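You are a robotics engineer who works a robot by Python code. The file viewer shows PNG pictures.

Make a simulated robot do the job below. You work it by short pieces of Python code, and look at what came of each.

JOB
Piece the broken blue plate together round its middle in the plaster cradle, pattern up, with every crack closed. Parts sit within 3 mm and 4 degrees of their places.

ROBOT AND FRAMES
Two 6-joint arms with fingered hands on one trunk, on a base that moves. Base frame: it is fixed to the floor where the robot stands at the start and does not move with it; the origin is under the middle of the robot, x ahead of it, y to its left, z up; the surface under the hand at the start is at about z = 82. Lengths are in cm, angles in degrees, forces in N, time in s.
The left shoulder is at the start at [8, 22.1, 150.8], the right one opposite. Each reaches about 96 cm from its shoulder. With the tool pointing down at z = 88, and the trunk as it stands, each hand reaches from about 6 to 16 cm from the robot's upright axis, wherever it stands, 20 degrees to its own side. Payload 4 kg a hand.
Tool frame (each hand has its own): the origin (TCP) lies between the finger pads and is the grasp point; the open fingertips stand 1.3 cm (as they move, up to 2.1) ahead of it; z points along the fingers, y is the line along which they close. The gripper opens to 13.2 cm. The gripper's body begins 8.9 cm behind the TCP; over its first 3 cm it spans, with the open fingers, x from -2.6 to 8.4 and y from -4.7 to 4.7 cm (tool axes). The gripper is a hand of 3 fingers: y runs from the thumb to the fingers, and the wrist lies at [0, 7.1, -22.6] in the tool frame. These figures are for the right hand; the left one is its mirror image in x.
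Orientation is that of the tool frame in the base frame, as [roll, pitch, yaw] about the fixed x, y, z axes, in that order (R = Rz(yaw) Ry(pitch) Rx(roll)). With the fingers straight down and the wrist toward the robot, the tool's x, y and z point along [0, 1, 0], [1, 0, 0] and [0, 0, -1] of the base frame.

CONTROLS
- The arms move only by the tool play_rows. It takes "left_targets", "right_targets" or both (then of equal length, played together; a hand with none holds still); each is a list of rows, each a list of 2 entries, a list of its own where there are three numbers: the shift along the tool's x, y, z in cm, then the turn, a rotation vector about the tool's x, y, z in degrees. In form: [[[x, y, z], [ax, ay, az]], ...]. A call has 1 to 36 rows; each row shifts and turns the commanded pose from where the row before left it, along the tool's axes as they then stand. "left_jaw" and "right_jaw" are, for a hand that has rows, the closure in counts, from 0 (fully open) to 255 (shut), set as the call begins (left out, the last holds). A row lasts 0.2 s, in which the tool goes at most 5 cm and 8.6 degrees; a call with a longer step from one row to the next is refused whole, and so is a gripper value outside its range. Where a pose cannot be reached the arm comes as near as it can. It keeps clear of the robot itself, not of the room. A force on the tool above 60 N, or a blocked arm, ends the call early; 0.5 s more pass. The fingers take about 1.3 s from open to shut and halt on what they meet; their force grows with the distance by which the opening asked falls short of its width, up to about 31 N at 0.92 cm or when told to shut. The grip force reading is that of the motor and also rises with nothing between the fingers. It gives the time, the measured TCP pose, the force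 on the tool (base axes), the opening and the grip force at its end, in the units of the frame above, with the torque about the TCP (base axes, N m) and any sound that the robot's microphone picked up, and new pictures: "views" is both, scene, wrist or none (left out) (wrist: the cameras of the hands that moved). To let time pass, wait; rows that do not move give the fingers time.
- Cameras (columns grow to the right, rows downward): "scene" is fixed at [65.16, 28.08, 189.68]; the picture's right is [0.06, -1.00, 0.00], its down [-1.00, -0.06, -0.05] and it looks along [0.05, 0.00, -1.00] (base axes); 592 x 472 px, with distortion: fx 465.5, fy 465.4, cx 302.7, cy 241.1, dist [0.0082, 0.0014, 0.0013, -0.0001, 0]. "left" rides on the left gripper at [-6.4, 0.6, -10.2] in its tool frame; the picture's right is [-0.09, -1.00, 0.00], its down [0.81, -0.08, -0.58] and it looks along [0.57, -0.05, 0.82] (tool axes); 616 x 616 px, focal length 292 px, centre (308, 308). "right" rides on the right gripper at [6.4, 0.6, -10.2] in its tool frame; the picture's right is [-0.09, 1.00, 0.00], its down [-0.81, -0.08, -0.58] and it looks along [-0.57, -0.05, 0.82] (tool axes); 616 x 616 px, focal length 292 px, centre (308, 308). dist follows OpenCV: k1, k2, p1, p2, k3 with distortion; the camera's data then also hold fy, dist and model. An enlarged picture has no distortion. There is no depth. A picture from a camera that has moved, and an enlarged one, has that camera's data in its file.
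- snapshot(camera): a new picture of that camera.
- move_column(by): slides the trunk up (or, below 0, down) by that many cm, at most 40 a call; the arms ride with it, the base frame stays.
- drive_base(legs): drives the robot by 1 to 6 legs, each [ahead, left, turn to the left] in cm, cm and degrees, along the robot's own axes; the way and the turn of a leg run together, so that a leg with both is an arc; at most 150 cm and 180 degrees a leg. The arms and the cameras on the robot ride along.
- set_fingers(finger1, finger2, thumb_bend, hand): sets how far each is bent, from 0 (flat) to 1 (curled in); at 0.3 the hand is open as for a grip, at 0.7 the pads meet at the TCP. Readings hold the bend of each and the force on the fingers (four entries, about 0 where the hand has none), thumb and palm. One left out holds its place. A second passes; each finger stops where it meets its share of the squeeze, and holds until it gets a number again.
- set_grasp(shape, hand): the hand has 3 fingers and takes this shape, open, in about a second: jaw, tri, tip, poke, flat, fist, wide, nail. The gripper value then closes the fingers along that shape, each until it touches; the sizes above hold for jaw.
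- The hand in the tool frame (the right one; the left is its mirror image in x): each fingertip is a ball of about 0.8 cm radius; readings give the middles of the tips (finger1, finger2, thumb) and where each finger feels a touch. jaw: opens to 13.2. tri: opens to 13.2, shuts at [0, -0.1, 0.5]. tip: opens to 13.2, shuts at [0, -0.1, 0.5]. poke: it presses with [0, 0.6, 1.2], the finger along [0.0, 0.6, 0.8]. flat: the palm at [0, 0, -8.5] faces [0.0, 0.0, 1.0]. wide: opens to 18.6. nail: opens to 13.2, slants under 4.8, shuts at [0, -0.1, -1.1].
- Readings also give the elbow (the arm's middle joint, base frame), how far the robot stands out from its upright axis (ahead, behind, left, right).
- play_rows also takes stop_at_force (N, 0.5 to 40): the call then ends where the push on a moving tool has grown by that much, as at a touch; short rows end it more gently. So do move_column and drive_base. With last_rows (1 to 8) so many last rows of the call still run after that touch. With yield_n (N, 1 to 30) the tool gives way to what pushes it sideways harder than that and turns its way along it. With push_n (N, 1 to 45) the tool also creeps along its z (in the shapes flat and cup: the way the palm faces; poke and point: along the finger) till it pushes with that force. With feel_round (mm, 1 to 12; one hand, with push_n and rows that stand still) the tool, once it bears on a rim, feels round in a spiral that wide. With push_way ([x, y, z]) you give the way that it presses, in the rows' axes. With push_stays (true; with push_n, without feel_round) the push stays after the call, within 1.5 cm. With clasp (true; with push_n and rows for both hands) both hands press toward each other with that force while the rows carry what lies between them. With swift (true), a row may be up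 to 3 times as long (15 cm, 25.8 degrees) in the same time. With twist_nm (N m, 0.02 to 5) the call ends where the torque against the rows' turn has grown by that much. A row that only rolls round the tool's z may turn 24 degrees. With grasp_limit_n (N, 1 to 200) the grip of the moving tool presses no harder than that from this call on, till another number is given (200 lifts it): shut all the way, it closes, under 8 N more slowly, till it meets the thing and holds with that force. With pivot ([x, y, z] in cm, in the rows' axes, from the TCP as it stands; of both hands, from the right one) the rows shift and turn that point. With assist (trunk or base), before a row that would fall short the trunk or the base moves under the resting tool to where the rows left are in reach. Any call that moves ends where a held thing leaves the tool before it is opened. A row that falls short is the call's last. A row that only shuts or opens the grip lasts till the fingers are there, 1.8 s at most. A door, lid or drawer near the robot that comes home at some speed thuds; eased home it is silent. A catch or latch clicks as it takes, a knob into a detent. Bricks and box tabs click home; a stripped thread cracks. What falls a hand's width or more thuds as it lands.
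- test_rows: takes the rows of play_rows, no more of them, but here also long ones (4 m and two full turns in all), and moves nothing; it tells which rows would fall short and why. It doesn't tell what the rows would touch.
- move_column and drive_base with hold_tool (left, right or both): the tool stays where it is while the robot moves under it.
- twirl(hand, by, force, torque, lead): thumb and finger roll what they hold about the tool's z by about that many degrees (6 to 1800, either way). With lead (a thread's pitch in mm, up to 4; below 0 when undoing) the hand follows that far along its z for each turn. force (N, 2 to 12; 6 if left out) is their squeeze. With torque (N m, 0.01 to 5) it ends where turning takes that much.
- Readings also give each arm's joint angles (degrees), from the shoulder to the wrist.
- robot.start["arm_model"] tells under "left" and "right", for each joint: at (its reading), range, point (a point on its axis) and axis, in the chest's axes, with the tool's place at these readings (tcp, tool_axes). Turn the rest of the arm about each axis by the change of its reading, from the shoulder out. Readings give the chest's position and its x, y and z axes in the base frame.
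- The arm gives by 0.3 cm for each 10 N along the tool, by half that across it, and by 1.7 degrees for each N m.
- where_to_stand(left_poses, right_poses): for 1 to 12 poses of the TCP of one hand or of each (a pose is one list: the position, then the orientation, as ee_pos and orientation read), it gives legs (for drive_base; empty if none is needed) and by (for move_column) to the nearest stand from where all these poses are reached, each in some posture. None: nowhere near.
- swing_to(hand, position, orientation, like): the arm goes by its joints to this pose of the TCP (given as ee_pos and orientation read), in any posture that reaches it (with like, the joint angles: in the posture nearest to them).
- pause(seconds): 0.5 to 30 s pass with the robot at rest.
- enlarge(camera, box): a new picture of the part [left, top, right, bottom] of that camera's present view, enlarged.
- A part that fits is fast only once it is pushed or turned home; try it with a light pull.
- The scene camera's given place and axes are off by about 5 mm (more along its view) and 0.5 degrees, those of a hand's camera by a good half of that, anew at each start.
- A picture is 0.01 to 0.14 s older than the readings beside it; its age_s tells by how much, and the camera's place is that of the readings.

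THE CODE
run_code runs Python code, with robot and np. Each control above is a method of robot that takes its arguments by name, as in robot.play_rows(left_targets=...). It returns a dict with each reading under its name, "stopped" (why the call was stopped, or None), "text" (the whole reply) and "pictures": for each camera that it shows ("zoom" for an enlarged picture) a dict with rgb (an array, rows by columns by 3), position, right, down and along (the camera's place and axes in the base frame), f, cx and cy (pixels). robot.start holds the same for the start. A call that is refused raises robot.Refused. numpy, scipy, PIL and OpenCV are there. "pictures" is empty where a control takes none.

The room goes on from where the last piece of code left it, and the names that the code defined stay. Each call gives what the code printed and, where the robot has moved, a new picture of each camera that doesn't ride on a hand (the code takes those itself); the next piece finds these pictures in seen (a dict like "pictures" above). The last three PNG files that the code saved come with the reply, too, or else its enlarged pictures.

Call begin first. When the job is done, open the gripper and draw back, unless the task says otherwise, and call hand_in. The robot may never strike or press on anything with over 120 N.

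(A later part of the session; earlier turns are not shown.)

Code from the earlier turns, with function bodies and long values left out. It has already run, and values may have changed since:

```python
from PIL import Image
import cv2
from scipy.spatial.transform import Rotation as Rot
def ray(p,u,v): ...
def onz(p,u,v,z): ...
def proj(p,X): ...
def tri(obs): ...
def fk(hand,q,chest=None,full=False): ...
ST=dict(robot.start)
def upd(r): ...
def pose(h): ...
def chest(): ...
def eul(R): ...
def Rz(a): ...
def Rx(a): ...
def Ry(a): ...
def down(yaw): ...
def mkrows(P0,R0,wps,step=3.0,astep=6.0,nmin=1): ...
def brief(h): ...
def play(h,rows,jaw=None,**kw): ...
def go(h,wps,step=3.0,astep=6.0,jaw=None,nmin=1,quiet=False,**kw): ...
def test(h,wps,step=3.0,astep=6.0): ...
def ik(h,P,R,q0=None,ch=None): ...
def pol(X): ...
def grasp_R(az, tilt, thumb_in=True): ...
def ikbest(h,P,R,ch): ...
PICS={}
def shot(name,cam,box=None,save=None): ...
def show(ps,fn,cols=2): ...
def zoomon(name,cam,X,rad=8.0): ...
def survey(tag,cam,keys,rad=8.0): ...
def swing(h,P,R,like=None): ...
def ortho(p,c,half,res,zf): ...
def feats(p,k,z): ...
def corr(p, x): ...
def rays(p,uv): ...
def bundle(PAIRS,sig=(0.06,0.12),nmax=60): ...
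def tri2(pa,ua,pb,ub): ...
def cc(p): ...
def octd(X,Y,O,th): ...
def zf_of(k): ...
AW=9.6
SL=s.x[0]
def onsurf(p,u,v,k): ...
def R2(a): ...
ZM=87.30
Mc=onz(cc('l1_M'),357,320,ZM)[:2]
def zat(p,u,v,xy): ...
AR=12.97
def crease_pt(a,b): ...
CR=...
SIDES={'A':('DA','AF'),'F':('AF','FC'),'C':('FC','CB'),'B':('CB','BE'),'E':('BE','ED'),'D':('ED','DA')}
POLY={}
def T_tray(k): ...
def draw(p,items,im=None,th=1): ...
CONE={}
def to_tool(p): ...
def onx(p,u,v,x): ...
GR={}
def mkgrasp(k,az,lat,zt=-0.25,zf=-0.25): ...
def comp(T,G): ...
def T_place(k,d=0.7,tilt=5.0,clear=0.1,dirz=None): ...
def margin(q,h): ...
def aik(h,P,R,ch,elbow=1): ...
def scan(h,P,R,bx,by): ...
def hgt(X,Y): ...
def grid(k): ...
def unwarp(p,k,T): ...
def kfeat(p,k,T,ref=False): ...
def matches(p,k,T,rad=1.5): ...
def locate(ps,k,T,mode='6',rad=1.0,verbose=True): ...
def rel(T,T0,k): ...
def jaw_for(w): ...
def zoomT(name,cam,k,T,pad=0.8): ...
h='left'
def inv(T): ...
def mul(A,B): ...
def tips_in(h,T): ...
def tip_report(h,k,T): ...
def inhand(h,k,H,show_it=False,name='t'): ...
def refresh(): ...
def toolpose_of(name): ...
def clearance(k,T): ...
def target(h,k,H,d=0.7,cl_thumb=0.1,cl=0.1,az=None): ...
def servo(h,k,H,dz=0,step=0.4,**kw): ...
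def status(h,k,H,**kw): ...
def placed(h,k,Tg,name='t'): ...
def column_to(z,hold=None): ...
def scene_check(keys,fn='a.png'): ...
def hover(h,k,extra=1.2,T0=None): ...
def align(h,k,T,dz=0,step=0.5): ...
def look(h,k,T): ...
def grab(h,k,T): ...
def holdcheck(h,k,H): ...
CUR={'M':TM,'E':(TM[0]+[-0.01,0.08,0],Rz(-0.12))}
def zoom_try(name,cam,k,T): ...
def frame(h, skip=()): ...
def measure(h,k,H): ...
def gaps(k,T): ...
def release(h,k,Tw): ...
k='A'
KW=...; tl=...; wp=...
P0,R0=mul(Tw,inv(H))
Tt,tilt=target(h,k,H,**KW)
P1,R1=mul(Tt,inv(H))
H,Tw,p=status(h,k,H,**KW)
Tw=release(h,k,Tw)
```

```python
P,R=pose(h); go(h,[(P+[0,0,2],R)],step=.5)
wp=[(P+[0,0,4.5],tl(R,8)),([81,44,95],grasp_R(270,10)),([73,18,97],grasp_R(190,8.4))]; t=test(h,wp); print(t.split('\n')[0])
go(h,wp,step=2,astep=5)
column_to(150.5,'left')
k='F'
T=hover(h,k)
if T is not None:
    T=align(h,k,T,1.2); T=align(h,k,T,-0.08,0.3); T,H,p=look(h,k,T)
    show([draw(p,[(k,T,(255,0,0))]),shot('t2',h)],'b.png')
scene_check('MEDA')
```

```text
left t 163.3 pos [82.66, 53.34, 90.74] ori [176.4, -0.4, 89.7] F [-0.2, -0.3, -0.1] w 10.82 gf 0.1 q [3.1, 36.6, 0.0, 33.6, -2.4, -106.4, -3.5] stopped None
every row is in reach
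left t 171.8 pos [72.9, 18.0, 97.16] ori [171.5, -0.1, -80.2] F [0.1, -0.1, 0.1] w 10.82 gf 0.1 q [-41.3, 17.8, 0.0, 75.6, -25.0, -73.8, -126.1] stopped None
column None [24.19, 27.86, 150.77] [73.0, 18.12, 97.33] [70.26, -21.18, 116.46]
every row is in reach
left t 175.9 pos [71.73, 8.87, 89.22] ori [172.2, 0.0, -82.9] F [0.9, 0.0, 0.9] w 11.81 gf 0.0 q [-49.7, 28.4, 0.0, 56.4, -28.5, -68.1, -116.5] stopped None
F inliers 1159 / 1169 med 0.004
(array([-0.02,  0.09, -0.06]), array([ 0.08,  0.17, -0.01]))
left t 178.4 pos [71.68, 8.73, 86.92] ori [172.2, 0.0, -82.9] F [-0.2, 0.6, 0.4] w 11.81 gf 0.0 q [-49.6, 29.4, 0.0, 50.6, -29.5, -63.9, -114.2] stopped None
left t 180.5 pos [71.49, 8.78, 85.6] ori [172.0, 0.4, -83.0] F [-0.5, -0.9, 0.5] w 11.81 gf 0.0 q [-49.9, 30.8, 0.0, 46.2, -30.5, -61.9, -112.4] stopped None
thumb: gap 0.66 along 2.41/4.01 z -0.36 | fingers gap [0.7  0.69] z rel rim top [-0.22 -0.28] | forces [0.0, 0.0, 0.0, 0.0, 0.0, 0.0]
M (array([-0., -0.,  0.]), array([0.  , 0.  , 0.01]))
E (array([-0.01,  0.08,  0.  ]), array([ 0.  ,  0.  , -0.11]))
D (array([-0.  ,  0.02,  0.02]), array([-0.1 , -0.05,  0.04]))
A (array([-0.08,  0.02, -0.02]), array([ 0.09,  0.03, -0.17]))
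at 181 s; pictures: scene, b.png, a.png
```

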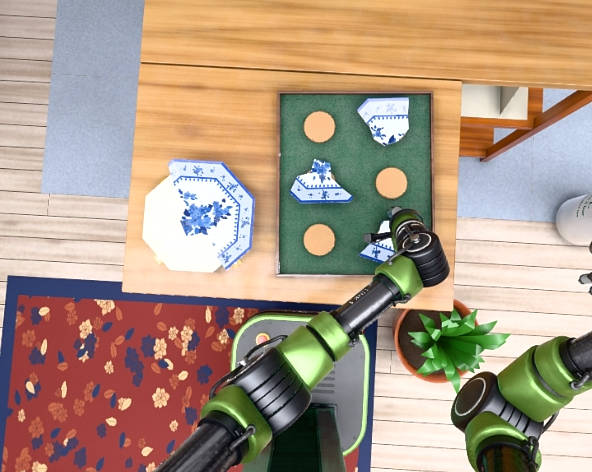

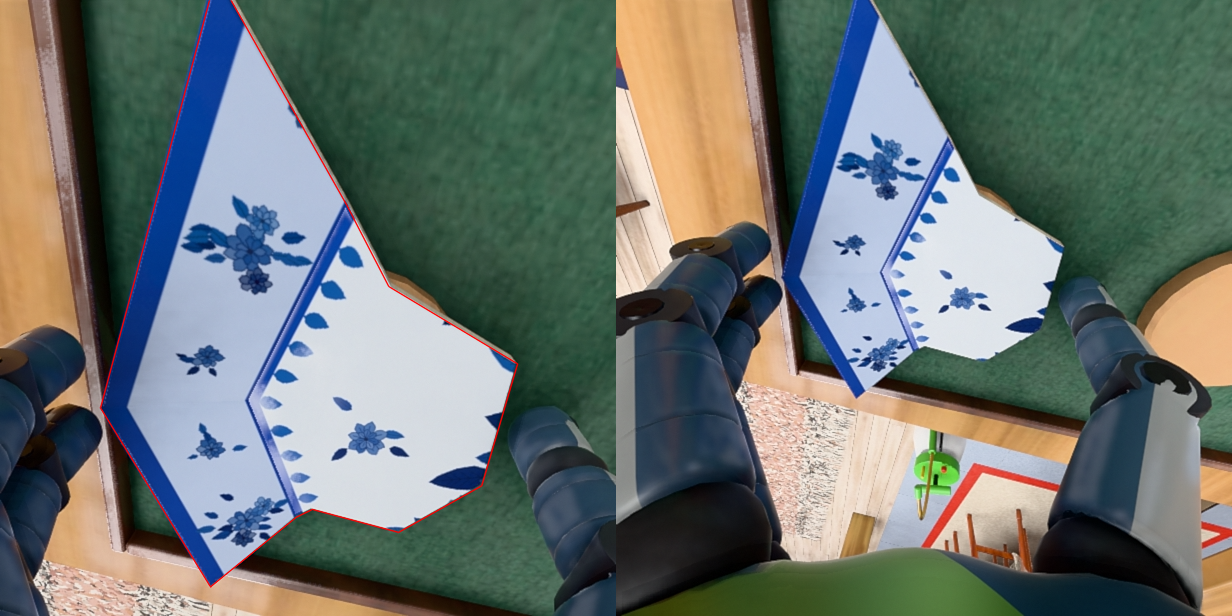

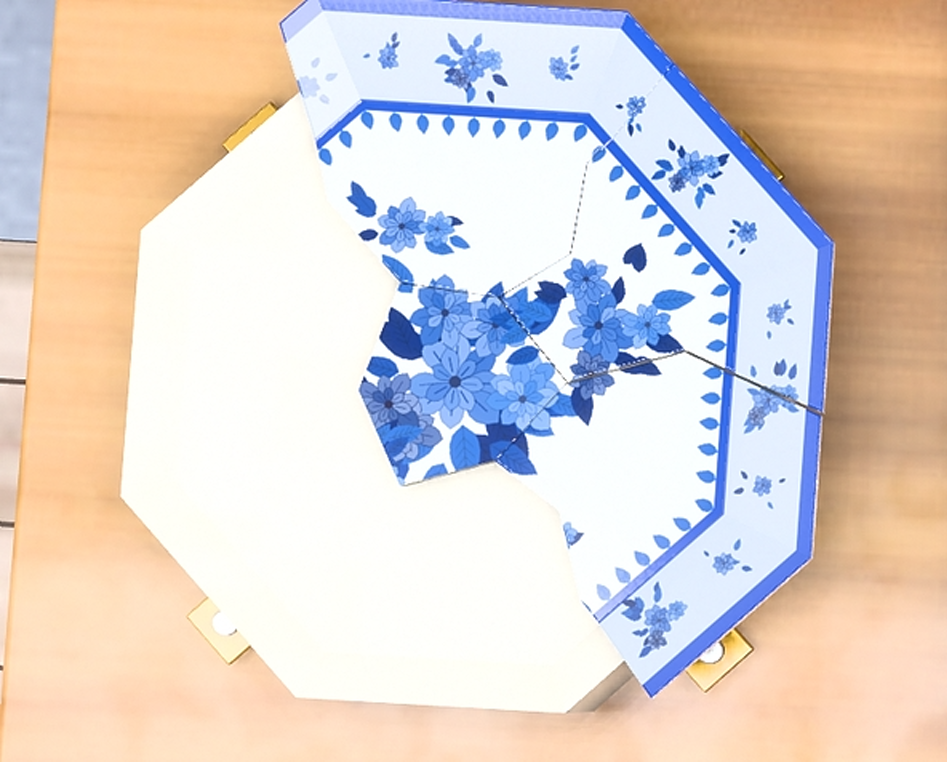

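```python
T,H,p=grab(h,k,T)
P,R=pose(h); go(h,[(P+[0,0,1.2],R)],step=0.4)
T,H,p=holdcheck(h,k,H)
if ST[h+'_grip_width']>9:
    column_to(157.3)
    T,H,p=holdcheck(h,k,H)
    KW=dict(d=0.7,az=65)
    Tt,tilt=target(h,k,H,**KW); Pp,Rp=mul(Tt,inv(H)); print(tilt,Pp,gaps(k,Tt))
    wp=[([78,30,93.5],grasp_R(225,8.4)),([81,44,93],grasp_R(270,10)),([82.5,53,93],grasp_R(360,12)),(np.r_[Pp[:2],93],tl(Rp,6)),(Pp+[0,0,2.5],tl(Rp,3))]
    print(test(h,wp+[(Pp,Rp)]))
show([draw(p,[(k,T,(255,0,0))]),shot('t2',h)],'a.png')
```

```text
left t 182.8 pos [71.49, 8.82, 85.56] ori [172.0, 0.4, -83.0] F [0.1, -0.4, -0.6] w 10.18 gf 5.7 q [-49.9, 30.8, 0.0, 46.2, -30.6, -61.8, -112.3] stopped None
thumb: gap -0.11 along 2.21/4.01 z -0.23 | fingers gap [-0.17 -0.18] z rel rim top [-0.4  -0.43] | forces [2.9, 2.8, 0.0, 0.0, 5.8, 0.1]
moved by closing (array([-0.13, -0.02,  0.  ]), array([-0.  , -0.01, -0.21]))
left t 184.5 pos [71.43, 8.79, 86.79] ori [172.0, 0.4, -83.0] F [0.2, 0.1, -1.3] w 10.19 gf 5.6 q [-49.8, 29.7, 0.0, 50.1, -29.8, -64.2, -114.0] stopped None
thumb: gap -0.11 along 2.21/4.01 z -0.21 | fingers gap [-0.17 -0.18] z rel rim top [-0.38 -0.43] | forces [2.9, 3.0, 0.0, 0.0, 5.8, 0.0]
in-hand change (array([ 0.01, -0.  ,  0.02]), array([-0.01,  0.46,  0.01])) [0.16, 0.22, -1.04]
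column None [24.41, 27.9, 157.06] [71.55, 8.7, 93.26] [70.28, -21.25, 122.99]
thumb: gap -0.11 along 2.20/4.01 z -0.21 | fingers gap [-0.17 -0.18] z rel rim top [-0.37 -0.43] | forces [3.0, 2.9, 0.1, 0.0, 5.8, 0.0]
in-hand change (array([ 0., -0.,  0.]), array([-0.  ,  0.03, -0.  ])) [0.06, 0.24, -1.18]
4.4 [77.45 61.31 88.97] {'M': 0.71, 'A': 0.16}
every row is in reach
left fingertips at the last pose, as now bent (base frame): [[80.7, 66.4, 88.9], [78.4, 67.3, 88.9], [75.0, 55.9, 88.4]]
at 187 s; pictures: scene, a.png
```

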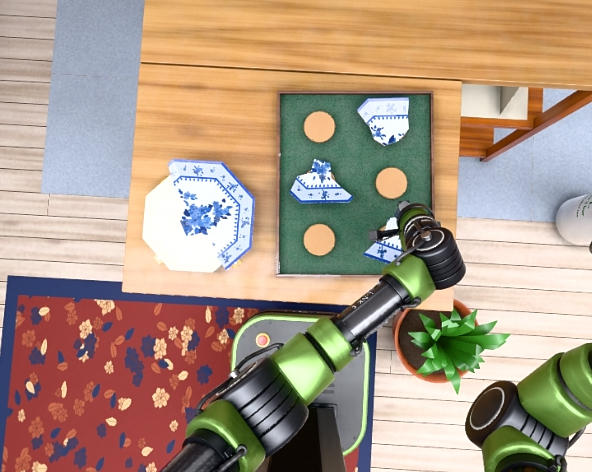

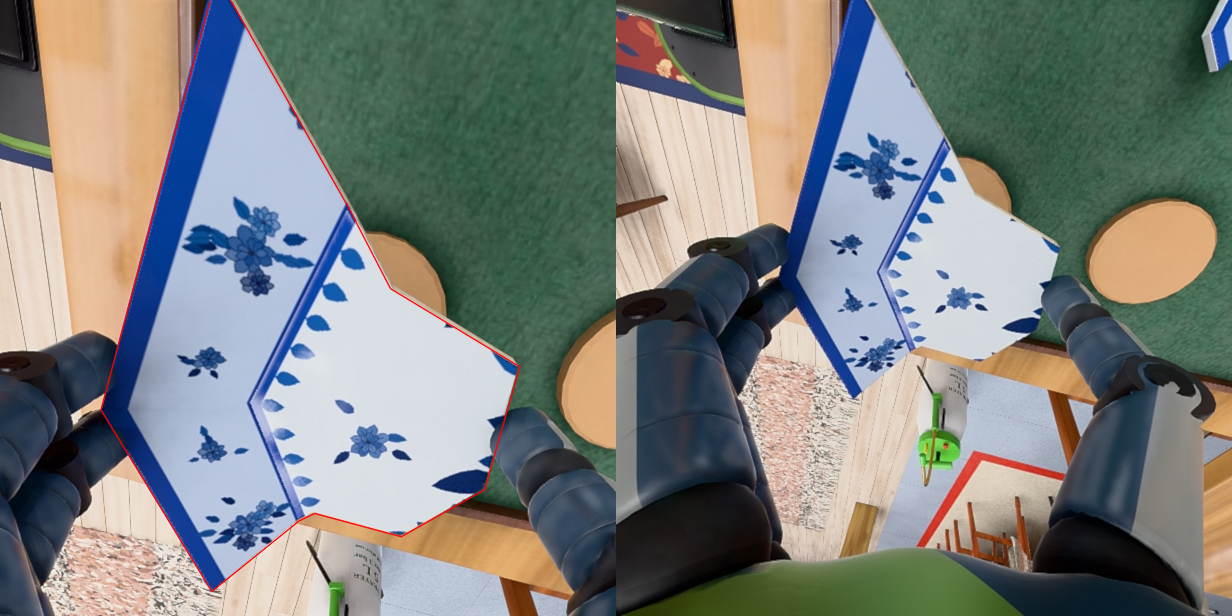

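```python
r=go(h,wp,step=1.5,astep=4)
H,Tw,p=status(h,k,H,**KW); tip_report(h,k,mul(pose(h),H)); print(gaps(k,Tw))
if not r['stopped']:
    H=servo(h,k,H,0.9,**KW)
    H=servo(h,k,H,0.03,step=0.25,**KW)
    H,Tw,p=status(h,k,H,**KW); print(gaps(k,Tw))
show([PICS['m'],shot('t2',h)],'a.png')
```

```text
left t 201.7 pos [77.25, 61.5, 91.44] ori [173.8, 1.0, 157.8] F [0.4, -0.7, -1.6] w 9.98 gf 6.0 q [18.5, 18.7, 0.0, 64.5, 26.5, -104.5, 50.6] stopped None
frame [ 0.4   0.22 -0.04 -0.12  0.77 -0.08]  A 135/136
vs target (array([-0.31,  0.17,  2.78]), array([ 3.18, -1.63,  0.14])) clear 2.96 thumb clear 2.48 F [-0.32, 0.19, -1.37] [3.0, 3.0, 0.0, 0.0, 5.8, 0.0]
thumb: gap -0.06 along 2.18/4.01 z -0.17 | fingers gap [-0.19 -0.11] z rel rim top [-0.44 -0.46] | forces [3.0, 3.0, 0.0, 0.0, 5.8, 0.0]
{'M': 0.75, 'A': 0.48}
frame [ 0.39  0.22 -0.06 -0.12  0.59 -0.09]  M 0/3 A 152/159
now vs target (array([-0.29,  0.17,  2.8 ]), array([ 3.21, -1.45,  0.14])) tilt 4.1 M err (array([ 0.39,  0.22, -0.06]), array([-0.12,  0.59, -0.09]))
left t 204.8 pos [77.63, 61.38, 89.65] ori [177.3, 0.7, 157.7] F [0.6, -0.2, -0.6] w 9.98 gf 6.1 q [19.4, 22.4, 0.0, 55.1, 28.1, -102.2, 47.8] stopped None
frame [ 0.23  0.08 -0.15  0.12 -0.09 -0.09]  M 569/573 E 21/21 D 86/89 A 217/230
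now vs target (array([ 0.04, -0.11,  0.92]), array([-0.34,  0.76,  0.04])) tilt 4.0 M err (array([ 0.23,  0.08, -0.15]), array([ 0.12, -0.09, -0.09]))
left t 206.8 pos [77.53, 61.38, 88.89] ori [176.6, 1.3, 157.8] F [0.9, -0.1, -0.9] w 9.98 gf 6.4 q [19.3, 22.2, 0.0, 53.9, 27.7, -100.3, 47.0] stopped None
frame [ 0.4   0.11 -0.14  0.19 -0.31 -0.07]  M 60/62 A 195/203
vs target (array([-0.01,  0.03,  0.  ]), array([0.18, 0.24, 0.08])) clear 0.11 thumb clear 0.1 F [-0.42, 0.36, -1.21] [3.1, 3.0, 0.0, 0.0, 5.6, 0.0]
{'M': 0.72, 'A': 0.17}
at 207 s; pictures: scene, a.png
```

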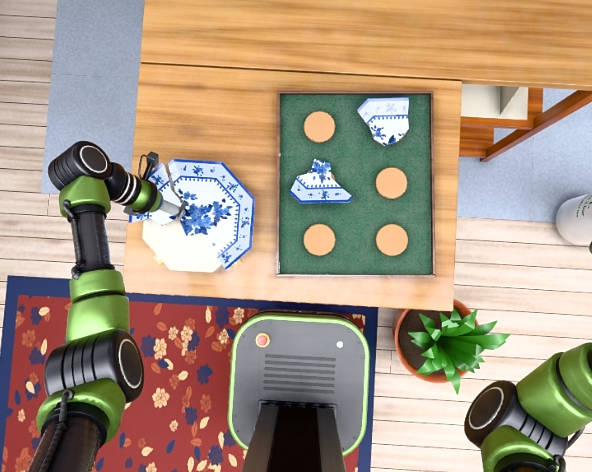

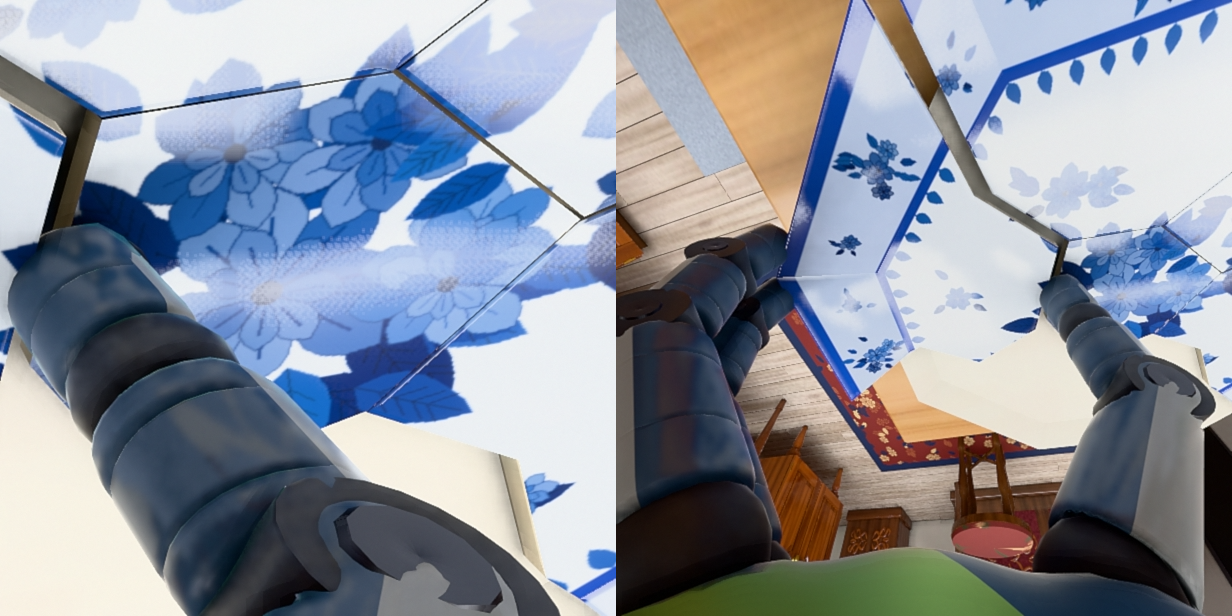

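```python
import inspect
_matches=matches
def matches(p,k,T,rad=1.5): return _matches(p,k,T,1.1 if rad==0.5 else rad)
H,Tw,p=status(h,k,H,**KW); g=gaps(k,Tw); print(g)
if min(g.values())>0.1:
    Tw=release(h,k,Tw); CUR[k]=Tw
```

```text
frame [ 0.39  0.12 -0.14  0.27 -0.14 -0.09]  M 595/597 E 11/11 D 35/41 A 203/216
vs target (array([-0.01,  0.03,  0.  ]), array([0.06, 0.08, 0.09])) clear 0.11 thumb clear 0.1 F [-0.17, 0.04, -1.36] [3.0, 3.0, 0.1, 0.0, 5.6, 0.1]
{'M': 0.73, 'A': 0.17}
left t 209.4 pos [77.53, 61.37, 88.93] ori [176.6, 1.3, 157.8] F [0.3, 0.0, -0.4] w 11.37 gf 0.0 q [19.3, 22.2, 0.0, 54.0, 27.7, -100.3, 47.0] stopped None
[]
frame [ 0.39  0.11 -0.14  0.21 -0.15 -0.1 ]  M 596/597 E 10/11 D 31/36 A 193/200
F inliers 920 / 926 med 0.005
F vs home (array([-0.06, -0.02, -0.01]), array([-0.02, -0.03,  0.06])) clear -0.02
at 210 s; pictures: scene, a.png
```

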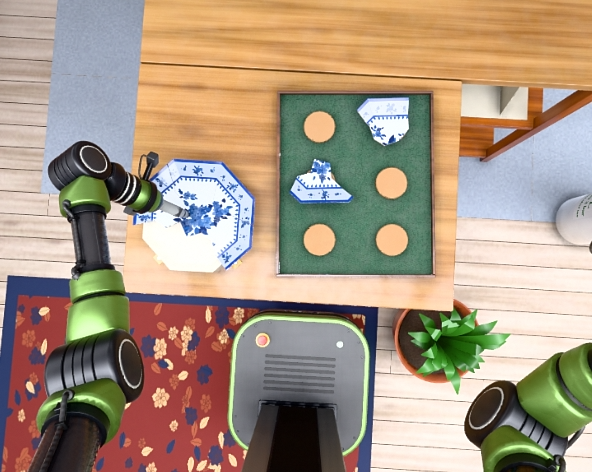

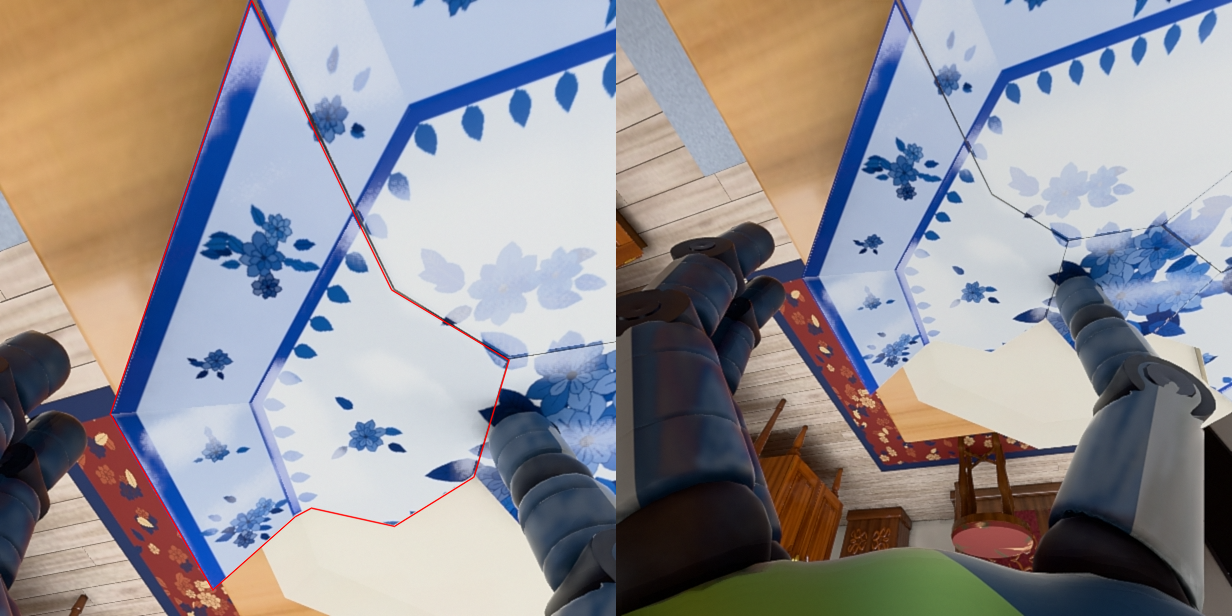

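```python
P,R=pose(h); go(h,[(P+[0,0,2],R)],step=.5)
wp=[(P+[0,0,5],tl(R,4)),([72,68,99],grasp_R(110,8)),([62,90,110],grasp_R(150,5))]; t=test(h,wp); print(t.split('\n')[0])
go(h,wp,step=3,astep=6)
ps=cc(shot('sc_tray','scene',[275,90,440,280]))
im=ps['rgb'].astype(int); m=((im[...,0]>180)&(im[...,0]-im[...,2]>50)).astype(np.uint8)
n,lab,stt,cen=cv2.connectedComponentsWithStats(cv2.morphologyEx(m,cv2.MORPH_OPEN,np.ones((7,7),np.uint8)))
for i in range(1,n):
    if 3000<stt[i,4]<8000: 
        X=onz(ps,*cen[i],84.2); print(X,np.sqrt(stt[i,4]/np.pi)/ps['f']*np.linalg.norm((X-ps['position'])@ps['along']))
print('B poly',(POLY['B']@T_tray('B')[1].T+T_tray('B')[0]))
P,R=comp(T_tray('B'),GR['B'])
for bx,by,th in [(24,28,0),(26,28,0),(22,26,20),(21,25,25),(20,25,30)]:
    out=[]
    for cz in np.arange(119,159,1.5):
        q,sl=aik('right',P,R,(np.array([bx+.4,by,cz]),Rz(th)))
        if q is not None and q[5]>-120: out.append((cz,round(q[5]),round(sl,1)))
    print(bx,by,th,[(float(a),b,float(c)) for a,b,c in out])
print(aik('right',*pose('right'),chest()),ST['right_joint angles'])
Image.fromarray(ps['rgb']).save('a.png')
```

```text
left t 211.2 pos [77.74, 61.35, 90.84] ori [176.6, 1.3, 157.8] F [0.2, -0.1, -0.6] w 11.37 gf 0.0 q [19.3, 21.0, 0.0, 59.3, 28.1, -103.9, 49.0] stopped None
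every row is in reach
left t 215.7 pos [61.96, 90.12, 109.86] ori [175.0, -0.3, -120.2] F [0.2, 0.5, 0.7] w 11.37 gf 0.0 q [59.0, 20.4, 0.0, 92.6, 37.4, -108.5, 104.4] stopped None
[97.28 26.99 84.2 ] 3.5074257565432565
[85.32  9.95 84.2 ] 3.5320775842942163
[71.49 25.49 84.2 ] 3.5468746394834407
[72.43  9.2  84.2 ] 3.5525059815067785
B poly [[ 94.93   8.76  84.78]
 [ 97.69   6.72  84.78]
 [101.02   7.04  84.78]
 [104.37   7.36  86.46]
 [103.52  16.57  86.46]
 [100.76  18.86  86.45]
 [ 98.52  16.35  84.78]
 [ 97.87  15.63  84.78]
 [ 94.97  14.44  84.78]
 [ 93.6   11.91  84.78]]
24 28 0 []
26 28 0 [(129.5, -116, 0.2)]
22 26 20 [(134.0, -118, 1.2), (135.5, -114, 0.6), (137.0, -108, 0.1)]
21 25 25 [(134.0, -120, 1.6), (135.5, -116, 1.0), (137.0, -112, 0.5)]
20 25 30 [(135.5, -117, 1.3), (137.0, -113, 0.7), (138.5, -107, 0.1)]
(array([  35.36,   17.88,    0.  ,  120.07,   -5.9 ,  -98.64, -172.85]), np.float64(29.627016231256967)) [34.1, 16.9, 0.0, 122.6, -7.1, -99.7, -172.4]
at 216 s; pictures: scene, a.png
```

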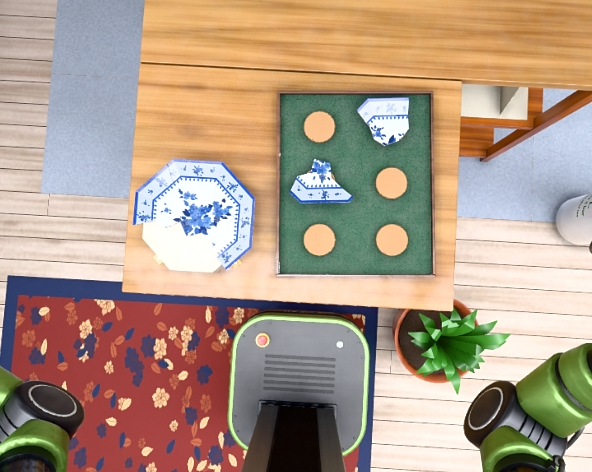

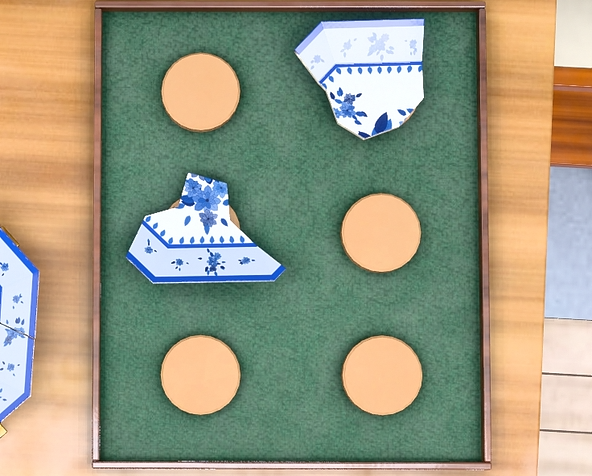

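```python
def mkgrasp_rev(k,zt=-0.25,zf=-0.25,off=0.0):
    a,b=SIDES[k]; p0=np.array(CR[a][0]);p1=np.array(CR[b][0]); e=(p1-p0)/np.linalg.norm(p1-p0); n=np.array([e[1],-e[0]]); mid=(p0+p1)/2+off*e
    Pf=np.r_[mid-0.8*n,zf]
    ss=np.linspace(5,14,9001); P=mid+np.outer(ss,n); Pt=np.r_[P[np.argmin(np.abs(octd(P[:,0],P[:,1],(0,0),0)-AR-0.8))],(AR-AW)*SL+zt]
    y=Pf-Pt; L=np.linalg.norm(y); y/=L; x=np.r_[-e,0]; z=np.cross(x,y)
    return dict(P=(Pt+Pf)/2-0.48*z,R=np.c_[x,y,z],w=L-1.6,Pt=Pf,Pf=Pt,rev=True)
GB=mkgrasp_rev('B'); print(GB)
Ppk,Rpk=comp(T_tray('B'),GB); print(Ppk,Rpk[:,1])
Rt=Rot.from_rotvec(-GB['R'][:,0]*np.radians(4.5)).as_matrix()
Tt=(np.r_[Mc,ZM]+GB['Pt']*[1,1,0]+[-0.7,0,0.9]-Rt@GB['Pt'],Rt); Ppl,Rpl=comp(Tt,GB); print(Ppl,Rpl[:,1],clearance('B',Tt))
for hh in('right','left'):
  for bx,by in [(24,28),(20,28),(16,28),(20,35)]:
    for nm,(P,R) in (('pick',(Ppk,Rpk)),('place',(Ppl,Rpl))):
        out=[]
        for cz in np.arange(119,159.1,2):
            q,sl=aik(hh,P,R,(np.array([bx+.4,by,cz]),np.eye(3)))
            if q is not None and q[5]>-116: out.append((int(cz),round(q[5]),round(q[6]),round(float(sl),1)))
        print(hh,bx,by,nm,out if len(out)<7 else out[::3])
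```

```text
{'P': array([-8.03, -1.56,  1.06]), 'R': array([[-0.3 ,  0.94, -0.13],
       [ 0.95,  0.3 , -0.04],
       [ 0.  , -0.14, -0.99]]), 'w': np.float64(10.43336265730599), 'Pt': array([-2.42,  0.23, -0.25]), 'Pf': array([-13.77,  -3.39,   1.43]), 'rev': True}
[98.95 12.32 85.84] [-0.91 -0.39 -0.14]
[65.1  51.37 89.05] [ 0.95  0.3  -0.06] 0.09928019291275803
right 24 28 pick [(119, -76, 161, 13.1), (125, -69, 159, 11.6), (131, -61, 156, 9.6), (137, -52, 152, 7.0), (143, -42, 146, 4.1), (149, -28, 132, 0.7)]
right 24 28 place [(147, -110, 31, 0.4)]
right 20 28 pick [(119, -71, 159, 9.2), (125, -64, 157, 7.8), (131, -55, 153, 5.9), (137, -46, 148, 3.5), (143, -32, 137, 0.6)]
right 20 28 place []
right 16 28 pick [(119, -64, 157, 5.2), (125, -57, 154, 3.9), (131, -47, 149, 2.1)]
right 16 28 place []
right 20 35 pick [(119, -73, 153, 8.9), (125, -65, 150, 7.5), (131, -57, 146, 5.6), (137, -48, 140, 3.2), (143, -34, 126, 0.4)]
right 20 35 place [(149, -115, 25, 1.1), (151, -105, 22, 0.0)]
left 24 28 pick []
left 24 28 place []
left 20 28 pick []
left 20 28 place []
left 16 28 pick []
left 16 28 place [(159, -114, 15, 3.6)]
left 20 35 pick []
left 20 35 place [(159, -116, 25, 6.3)]
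at 216 s; pictures: none, as the robot has not moved
```

```python
res=[]
for bx in range(12,27,2):
  for by in range(28,47,3):
    best=None
    for cz in np.arange(140,159.1,1):
        q,sl=aik('right',Ppl,Rpl,(np.array([bx+.4,by,cz]),np.eye(3)))
        if q is not None and sl>0.3 and (best is None or q[5]>best[1]): best=(int(cz),round(q[5]),round(float(sl),1))
    pk=[int(cz) for cz in np.arange(119,159,2) if (lambda r:r[0] is not None and r[1]>2)(aik('right',Ppk,Rpk,(np.array([bx+.4,by,cz]),np.eye(3))))]
    if best and pk: print(bx,by,best,pk[-1],end=' | ')
  print()
```

```text
14 34 (141, -118, 0.3) 123 | 14 37 (144, -118, 0.6) 121 | 14 40 (147, -116, 0.7) 119 | 
16 31 (140, -118, 0.4) 131 | 16 34 (144, -116, 0.4) 129 | 16 37 (147, -115, 0.6) 129 | 16 40 (150, -112, 0.5) 127 | 16 43 (152, -112, 0.8) 125 | 16 46 (154, -111, 0.8) 123 | 
18 31 (143, -116, 0.5) 135 | 18 34 (147, -112, 0.3) 135 | 18 37 (150, -110, 0.4) 133 | 18 40 (152, -111, 0.7) 133 | 18 43 (155, -106, 0.3) 131 | 18 46 (157, -105, 0.3) 129 | 
20 28 (142, -115, 0.3) 139 | 20 31 (146, -112, 0.3) 139 | 20 34 (149, -112, 0.6) 139 | 20 37 (152, -109, 0.5) 139 | 20 40 (154, -110, 0.9) 137 | 20 43 (157, -105, 0.4) 135 | 20 46 (159, -102, 0.3) 135 | 
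22 28 (144, -115, 0.7) 143 | 22 31 (148, -112, 0.6) 143 | 22 34 (151, -110, 0.7) 143 | 22 37 (154, -108, 0.6) 141 | 22 40 (156, -108, 0.9) 141 | 22 43 (159, -102, 0.3) 139 | 22 46 (159, -108, 1.6) 139 | 
24 28 (147, -110, 0.4) 145 | 24 31 (150, -110, 0.7) 145 | 24 34 (153, -108, 0.8) 145 | 24 37 (156, -105, 0.6) 145 | 24 40 (158, -105, 0.8) 145 | 24 43 (159, -107, 1.5) 143 | 24 46 (159, -111, 2.8) 141 | 
26 28 (149, -109, 0.5) 149 | 26 31 (152, -108, 0.7) 149 | 26 34 (155, -106, 0.7) 149 | 26 37 (158, -102, 0.4) 147 | 26 40 (159, -105, 1.2) 147 | 26 43 (159, -110, 2.6) 147 | 26 46 (159, -113, 3.9) 145 |
at 216 s; pictures: none, as the robot has not moved
```

```python
r=upd(robot.drive_base(legs=[[0,9,0]])); print(r['stopped'],r['robot x, y, heading'],r['right_ee_pos'])
h='right'; k='B'; GR_B_std=GR['B']; GR['B']=GB
P=np.array([78,-2,122.]); R=Rz(15)@Rpk
q,sl=aik(h,P,R,chest()); print(q,sl)
swing(h,P,R,q)
column_to(140)
def tip_report(h,k,T):
    X=tips_in(h,T); a,b=SIDES[k]; p0=np.array(CR[a][0]);e=np.array(CR[b][0])-p0; L=np.linalg.norm(e); e/=L; ne=np.array([e[1],-e[0]])
    I,O=(X[:2],X[2:]) if GR[k].get('rev') else (X[2:],X[:2])
    print('inner: gap',(p0-I[:,:2])@ne-.8,'along',(I[:,:2]-p0)@e,'/%.2f'%L,'z',I[:,2],'| outer gap',octd(O[:,0],O[:,1],(0,0),0)-AR-.8,'z rel rim top',O[:,2]-(AR-AW)*SL,'| forces',ST[h+'_finger forces'])
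T=hover(h,k)
if T is not None:
    T,H,p=look(h,k,T); show([draw(p,[(k,T,(255,0,0))]),shot('t2',h)],'a.png'); print(ST['right_fingertips'])
```

```text
None [23.67, 37.09, 0.1] [70.18, -12.23, 123.15]
[  32.92   21.35    0.    109.46   46.93 -104.67  132.92] 24.43450697367321
right t 224.8 pos [77.99, -1.92, 122.02] ori [-172.2, -0.1, -51.8] F [0.7, -0.1, -1.1] w 13.19 gf 0.0 q [31.7, 20.4, 0.0, 112.1, 46.1, -105.2, 134.0] stopped None
column None [24.27, 37.24, 140.06] [61.83, 99.23, 93.03] [78.06, -1.9, 105.09]
every row is in reach
right t 231.7 pos [98.94, 12.26, 89.19] ori [-171.9, 0.0, -67.2] F [0.0, 0.1, 1.0] w 11.8 gf 0.1 q [7.0, 32.4, 0.0, 64.6, 26.5, -55.6, 143.7] stopped None
B inliers 269 / 288 med 0.009
(array([-0.1 , -0.22, -0.05]), array([0.  , 0.15, 0.01]))
inner: gap [0.54 0.56] along [0.78 3.05] /3.42 z [3.09 3.08] | outer gap [0.68] z rel rim top [3.51] | forces [0.0, 0.0, 0.0, 0.0, 0.0, 0.1]
[[1.11, 6.65, 0.58], [-1.16, 6.68, 0.59], [-0.04, -6.73, 0.41]]
at 233 s; pictures: scene, a.png
```

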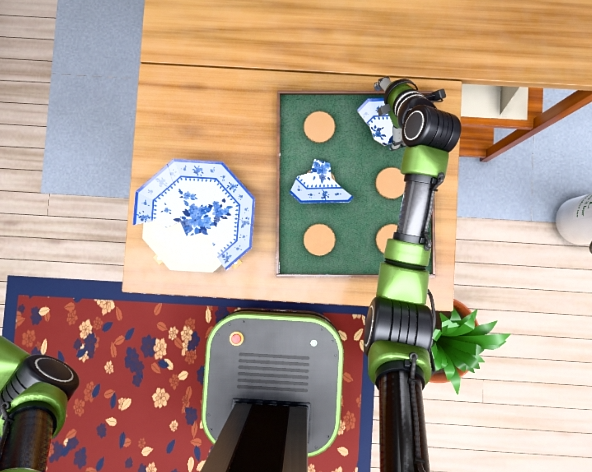

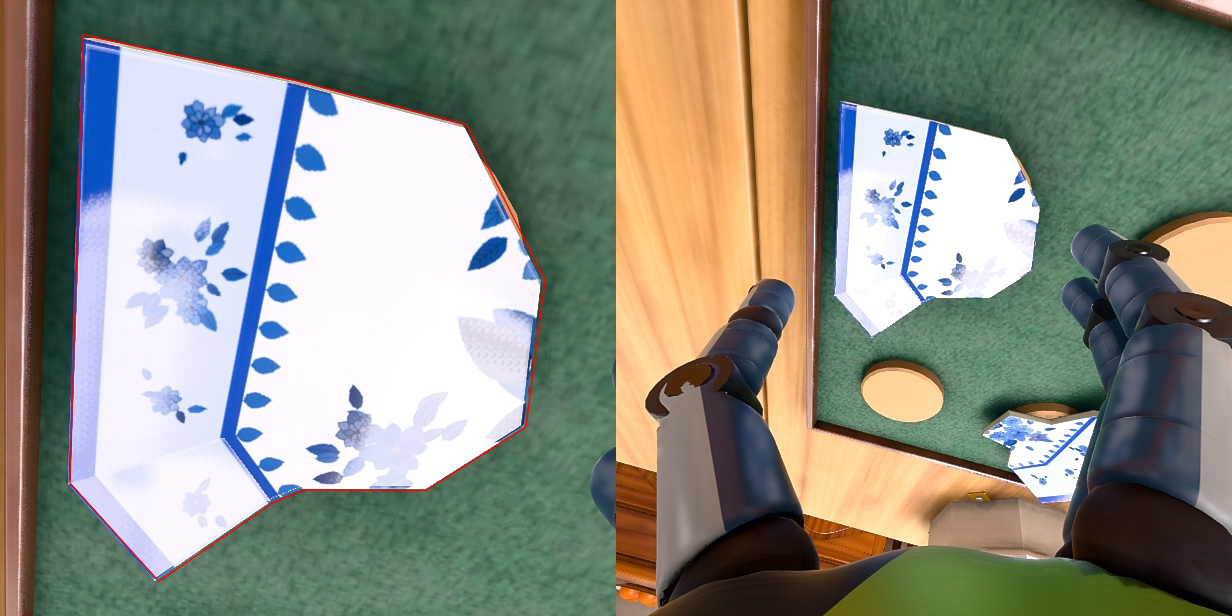

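```python
def tips_pic(h):
    p=cc(shot('t2',h)); P,R=toolpose_of('t2'); im=cv2.resize(p['rgb'],None,fx=2,fy=2,interpolation=cv2.INTER_CUBIC)
    for x in ST[h+'_fingertips']:
        X=P+R@np.array(x); d=X-p['position']; d/=np.linalg.norm(d); a=np.cross(d,[0,0,1]); a/=np.linalg.norm(a); b=np.cross(d,a)
        uv=proj(p,np.array([X+.8*(a*np.cos(t)+b*np.sin(t)) for t in np.arange(0,6.28,.2)]))*2-.5
        cv2.polylines(im,[np.round(uv*16).astype(np.int32)],True,(255,255,0),1,cv2.LINE_AA,4)
    return im[100:900]
T=align(h,k,T,1.2); T=align(h,k,T,-0.05,0.3); T,H,p=look(h,k,T)
Image.fromarray(tips_pic(h)).save('a.png')
```

```text
right t 234.7 pos [98.95, 11.95, 86.85] ori [-171.9, 0.0, -67.3] F [-0.1, 0.5, -0.4] w 11.8 gf 0.1 q [7.2, 32.6, 0.0, 60.4, 27.9, -52.2, 141.2] stopped None
right t 236.7 pos [98.87, 12.03, 85.84] ori [-172.6, 0.1, -66.9] F [-0.9, 0.4, 0.2] w 11.8 gf 0.2 q [7.3, 33.1, 0.0, 57.6, 28.7, -51.0, 139.6] stopped None
inner: gap [0.69 0.73] along [0.58 2.85] /3.42 z [-0.43 -0.44] | outer gap [0.57] z rel rim top [-0.16] | forces [0.0, 0.0, 0.1, 0.0, 0.0, 0.1]
at 237 s; pictures: scene, a.png
```

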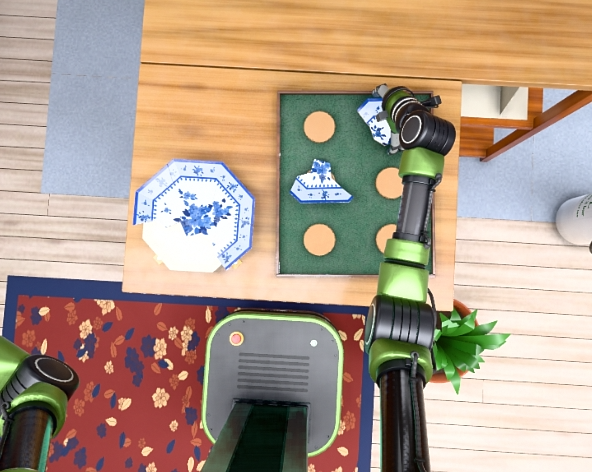

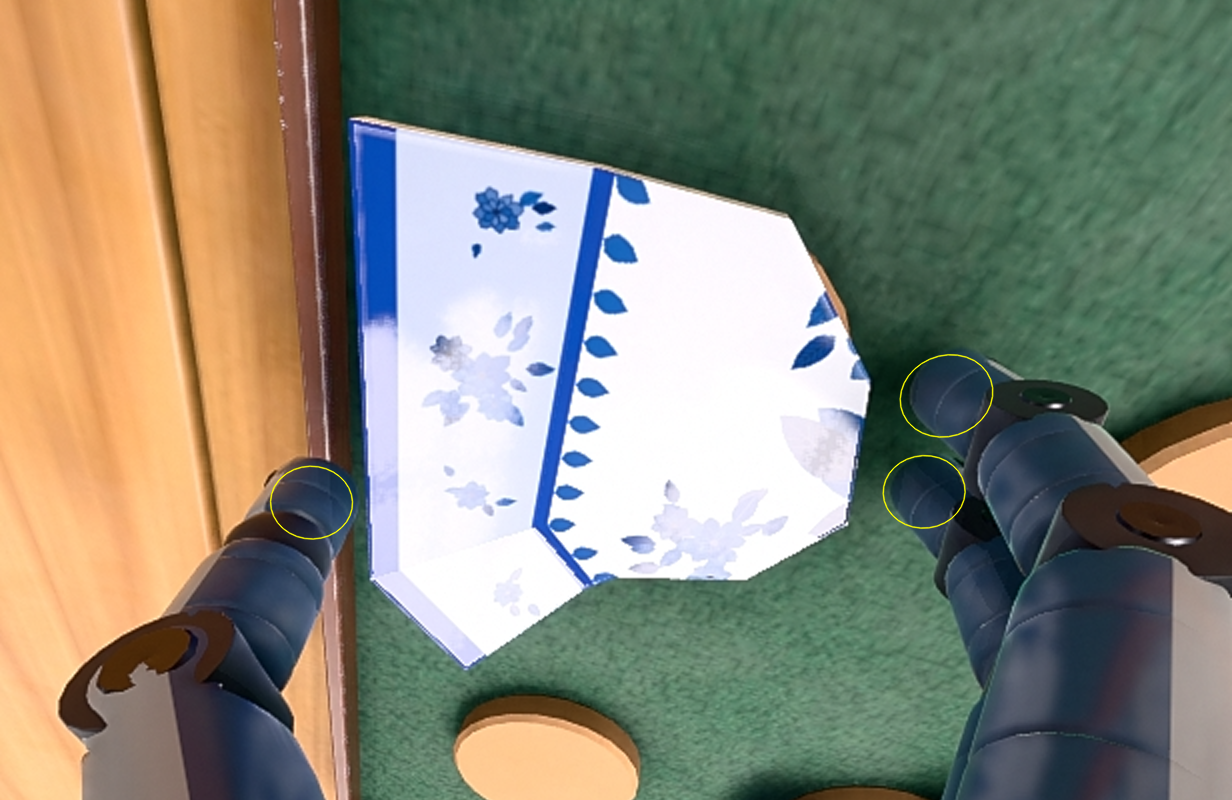

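```python
T,H,p=grab(h,k,T)
P,R=pose(h); go(h,[(P+[0,0,1.2],R)],step=0.4)
T,H,p=holdcheck(h,k,H); upd(robot.pause(seconds=2)); T,H,p=holdcheck(h,k,H)
print(ST['right_touch'],ST['right_fingertips'])
Image.fromarray(tips_pic(h)).save('a.png')
```

```text
right t 240.0 pos [98.92, 11.94, 85.69] ori [-172.6, 0.1, -66.9] F [0.2, -0.5, -0.1] w 10.03 gf 6.2 q [7.2, 33.3, 0.0, 57.2, 28.8, -50.8, 139.5] stopped None
inner: gap [-0.37 -0.34] along [0.64 3.04] /3.42 z [-0.37 -0.24] | outer gap [0.08] z rel rim top [-0.24] | forces [3.0, 3.1, 0.0, 0.0, 5.7, 0.1]
moved by closing (array([0.02, 0.02, 0.04]), array([0.09, 0.07, 0.95]))
right t 241.6 pos [98.95, 11.93, 86.97] ori [-172.6, 0.2, -66.9] F [0.0, -0.2, -0.2] w 10.03 gf 6.4 q [7.3, 33.0, 0.0, 59.8, 28.0, -52.8, 140.9] stopped None
inner: gap [-0.37 -0.34] along [0.63 3.03] /3.42 z [-0.37 -0.28] | outer gap [0.07] z rel rim top [-0.21] | forces [3.0, 3.1, 0.0, 0.0, 5.6, 0.0]
in-hand change (array([-0.02, -0.  ,  0.02]), array([-0.26, -0.92, -0.06])) [-0.26, 0.16, -0.89]
inner: gap [-0.37 -0.35] along [0.64 3.04] /3.42 z [-0.38 -0.28] | outer gap [0.08] z rel rim top [-0.22] | forces [2.9, 3.1, 0.1, 0.0, 5.6, 0.0]
in-hand change (array([ 0.  ,  0.  , -0.01]), array([ 0.06,  0.04, -0.01])) [-0.06, 0.35, -0.72]
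[[1.13, 4.74, 0.6], [-1.19, 4.84, 0.6], [-0.2, -5.5, 0.21]] [[1.16, 5.5, 0.65], [-1.24, 5.54, 0.51], [0.02, -6.23, 0.38]]
at 245 s; pictures: scene, a.png
```

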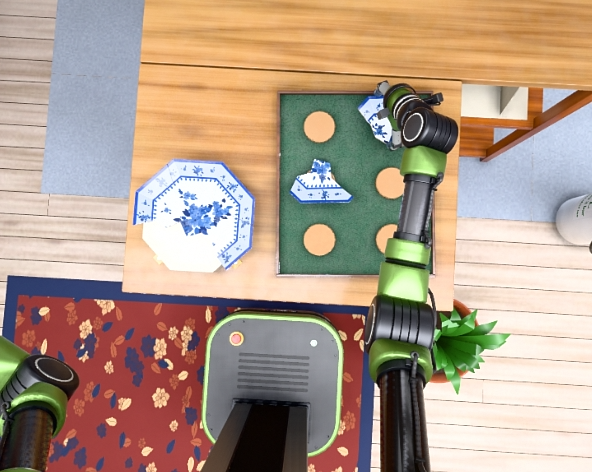

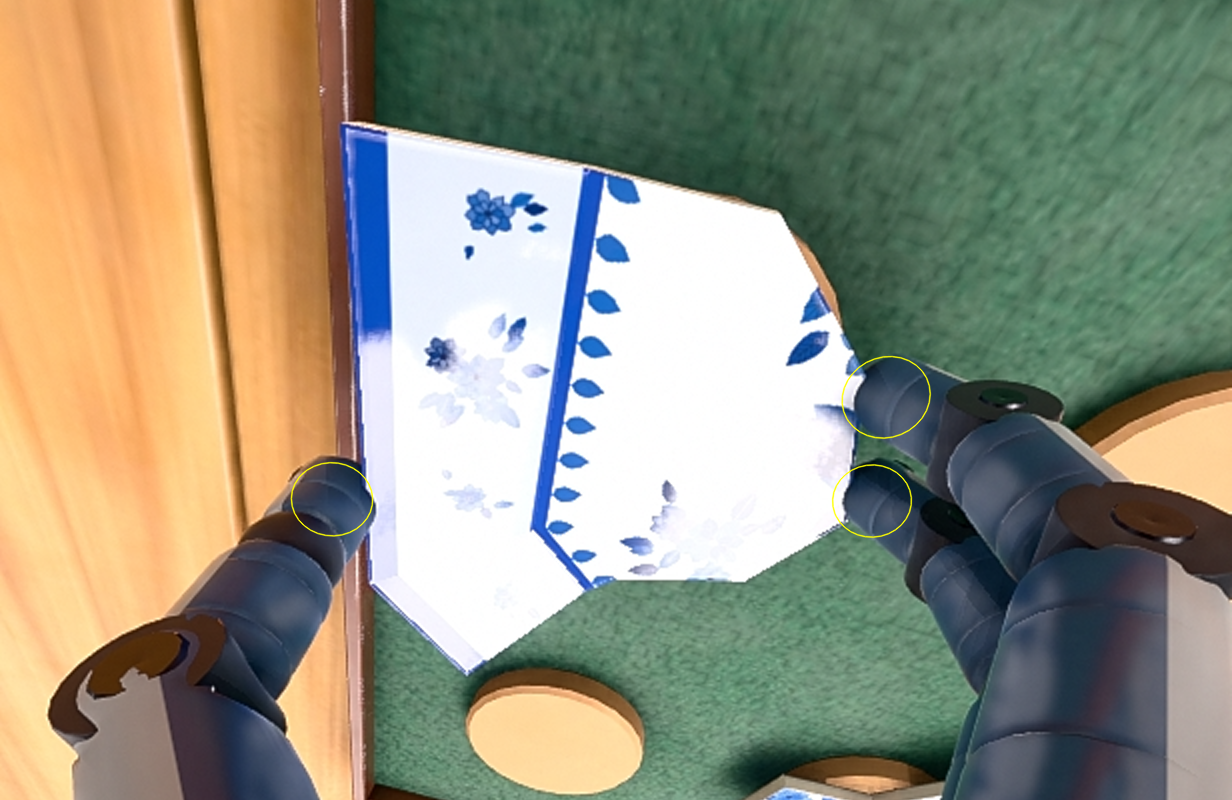

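```python
def inner_tips(h,k): 
    tp=np.array(ST[h+'_fingertips']); return tp[:2] if GR[k].get('rev') else tp[2:]
def target(h,k,H,d=0.7,cl_thumb=0.1,cl=0.1,az=None):
    az=np.mean(CONE[k]) if az is None else az; u=np.array([np.cos(np.radians(az)),np.sin(np.radians(az)),0])
    Hi=inv(H); I=inner_tips(h,k)@Hi[1].T+Hi[0]; th=I.mean(0); th[2]=I[:,2].min()
    ax=GR[k]['R'][:,0]*(-1 if GR[k].get('rev') else 1); best=None
    for tilt in np.arange(0,10,.1):
        R=Rot.from_rotvec(ax*np.radians(tilt)).as_matrix()
        Pt=np.r_[Mc,ZM]+th*[1,1,0]+d*u+[0,0,.8+cl_thumb]; T=(Pt-R@th,R)
        if clearance(k,T)<cl: break
        best=(T,tilt)
    return best
def status(h,k,H,**kw):
    H,Tw,p,Tm=measure(h,k,H); Tt,tilt=target(h,k,H,**kw)
    P0,R0=mul(Tw,inv(H)); tz=(P0+inner_tips(h,k)@R0.T)[:,2]-.8-ZM
    print('vs target',rel(Tw,Tt,k),'clear',clearance(k,Tw).round(2),'tip clear',tz.round(2),'F',ST.get(h+'_mean force'),ST[h+'_finger forces'])
    return H,Tw,p
column_to(146.5)
P,R=pose(h); wp=[([80,10,90],R)]; t=test(h,wp); print(t.split('\n')[0])
if 'every row' in t:
    go(h,wp,step=1.5,astep=4); column_to(156.5)
    T,H,p=holdcheck(h,k,H)
    KW=dict(d=0.7,az=180)
    Tt,tilt=target(h,k,H,**KW); Pp,Rp=mul(Tt,inv(H)); print(tilt,Pp,gaps(k,Tt))
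    wp=[([76,28,95],Rz(50)@R),([70,42,93.5],down(310)),(np.r_[Pp[:2],93.3],tl(Rp,6)),(Pp+[0,0,2.5],tl(Rp,3))]
    print(test(h,wp+[(Pp,Rp)]))
    P0,R0=pose(h); P_,R_=P0.copy(),R0.copy()
    for P1,R1 in wp+[(Pp,Rp)]: print(aik(h,np.array(P1,float),R1,chest()))
```

```text
column None [24.23, 37.2, 146.25] [61.85, 99.26, 99.15] [98.85, 11.94, 93.14]
every row is in reach
right t 249.1 pos [80.14, 10.17, 90.12] ori [-172.6, 0.2, -66.9] F [0.8, 0.3, -0.1] w 10.03 gf 6.0 q [13.4, 2.7, 0.0, 98.3, 29.6, -62.9, 139.2] stopped None
column None [24.12, 37.14, 156.51] [61.88, 99.21, 109.54] [80.07, 10.02, 100.44]
inner: gap [-0.47 -0.24] along [0.62 2.98] /3.42 z [-0.25 -0.22] | outer gap [0.03] z rel rim top [-0.29] | forces [2.8, 3.4, 0.0, 0.1, 5.9, 0.0]
in-hand change (array([-0.02,  0.07, -0.01]), array([ 0.23, -0.42, -0.17])) [-0.21, 0.01, -0.92]
4.6000000000000005 [65.17 51.37 89.  ] {'M': 0.69, 'E': 0.11}
every row is in reach
right fingertips at the last pose, as now bent (base frame): [[70.1, 54.2, 88.3], [70.8, 52.0, 88.3], [59.3, 49.7, 89.0]]
(array([ -2.85,   5.35,   0.  ,  85.63,  46.19, -76.36, 104.69]), np.float64(14.30749524274382))
(array([-25.18,  14.98,   0.  ,  72.78,  39.52, -97.49,  77.08]), np.float64(9.852591771775892))
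(array([ -42.6 ,   26.15,    0.  ,   56.67,   18.54, -114.98,   28.33]), np.float64(5.374292122043727))
(array([ -42.08,   30.11,    0.  ,   46.47,   18.87, -111.9 ,   26.22]), np.float64(3.213408970295305))
(array([ -41.6 ,   38.33,    0.  ,   26.47,   18.65, -103.62,   22.19]), np.float64(0.5648916545596592))
at 251 s; pictures: scene, 546_zoom.png
```

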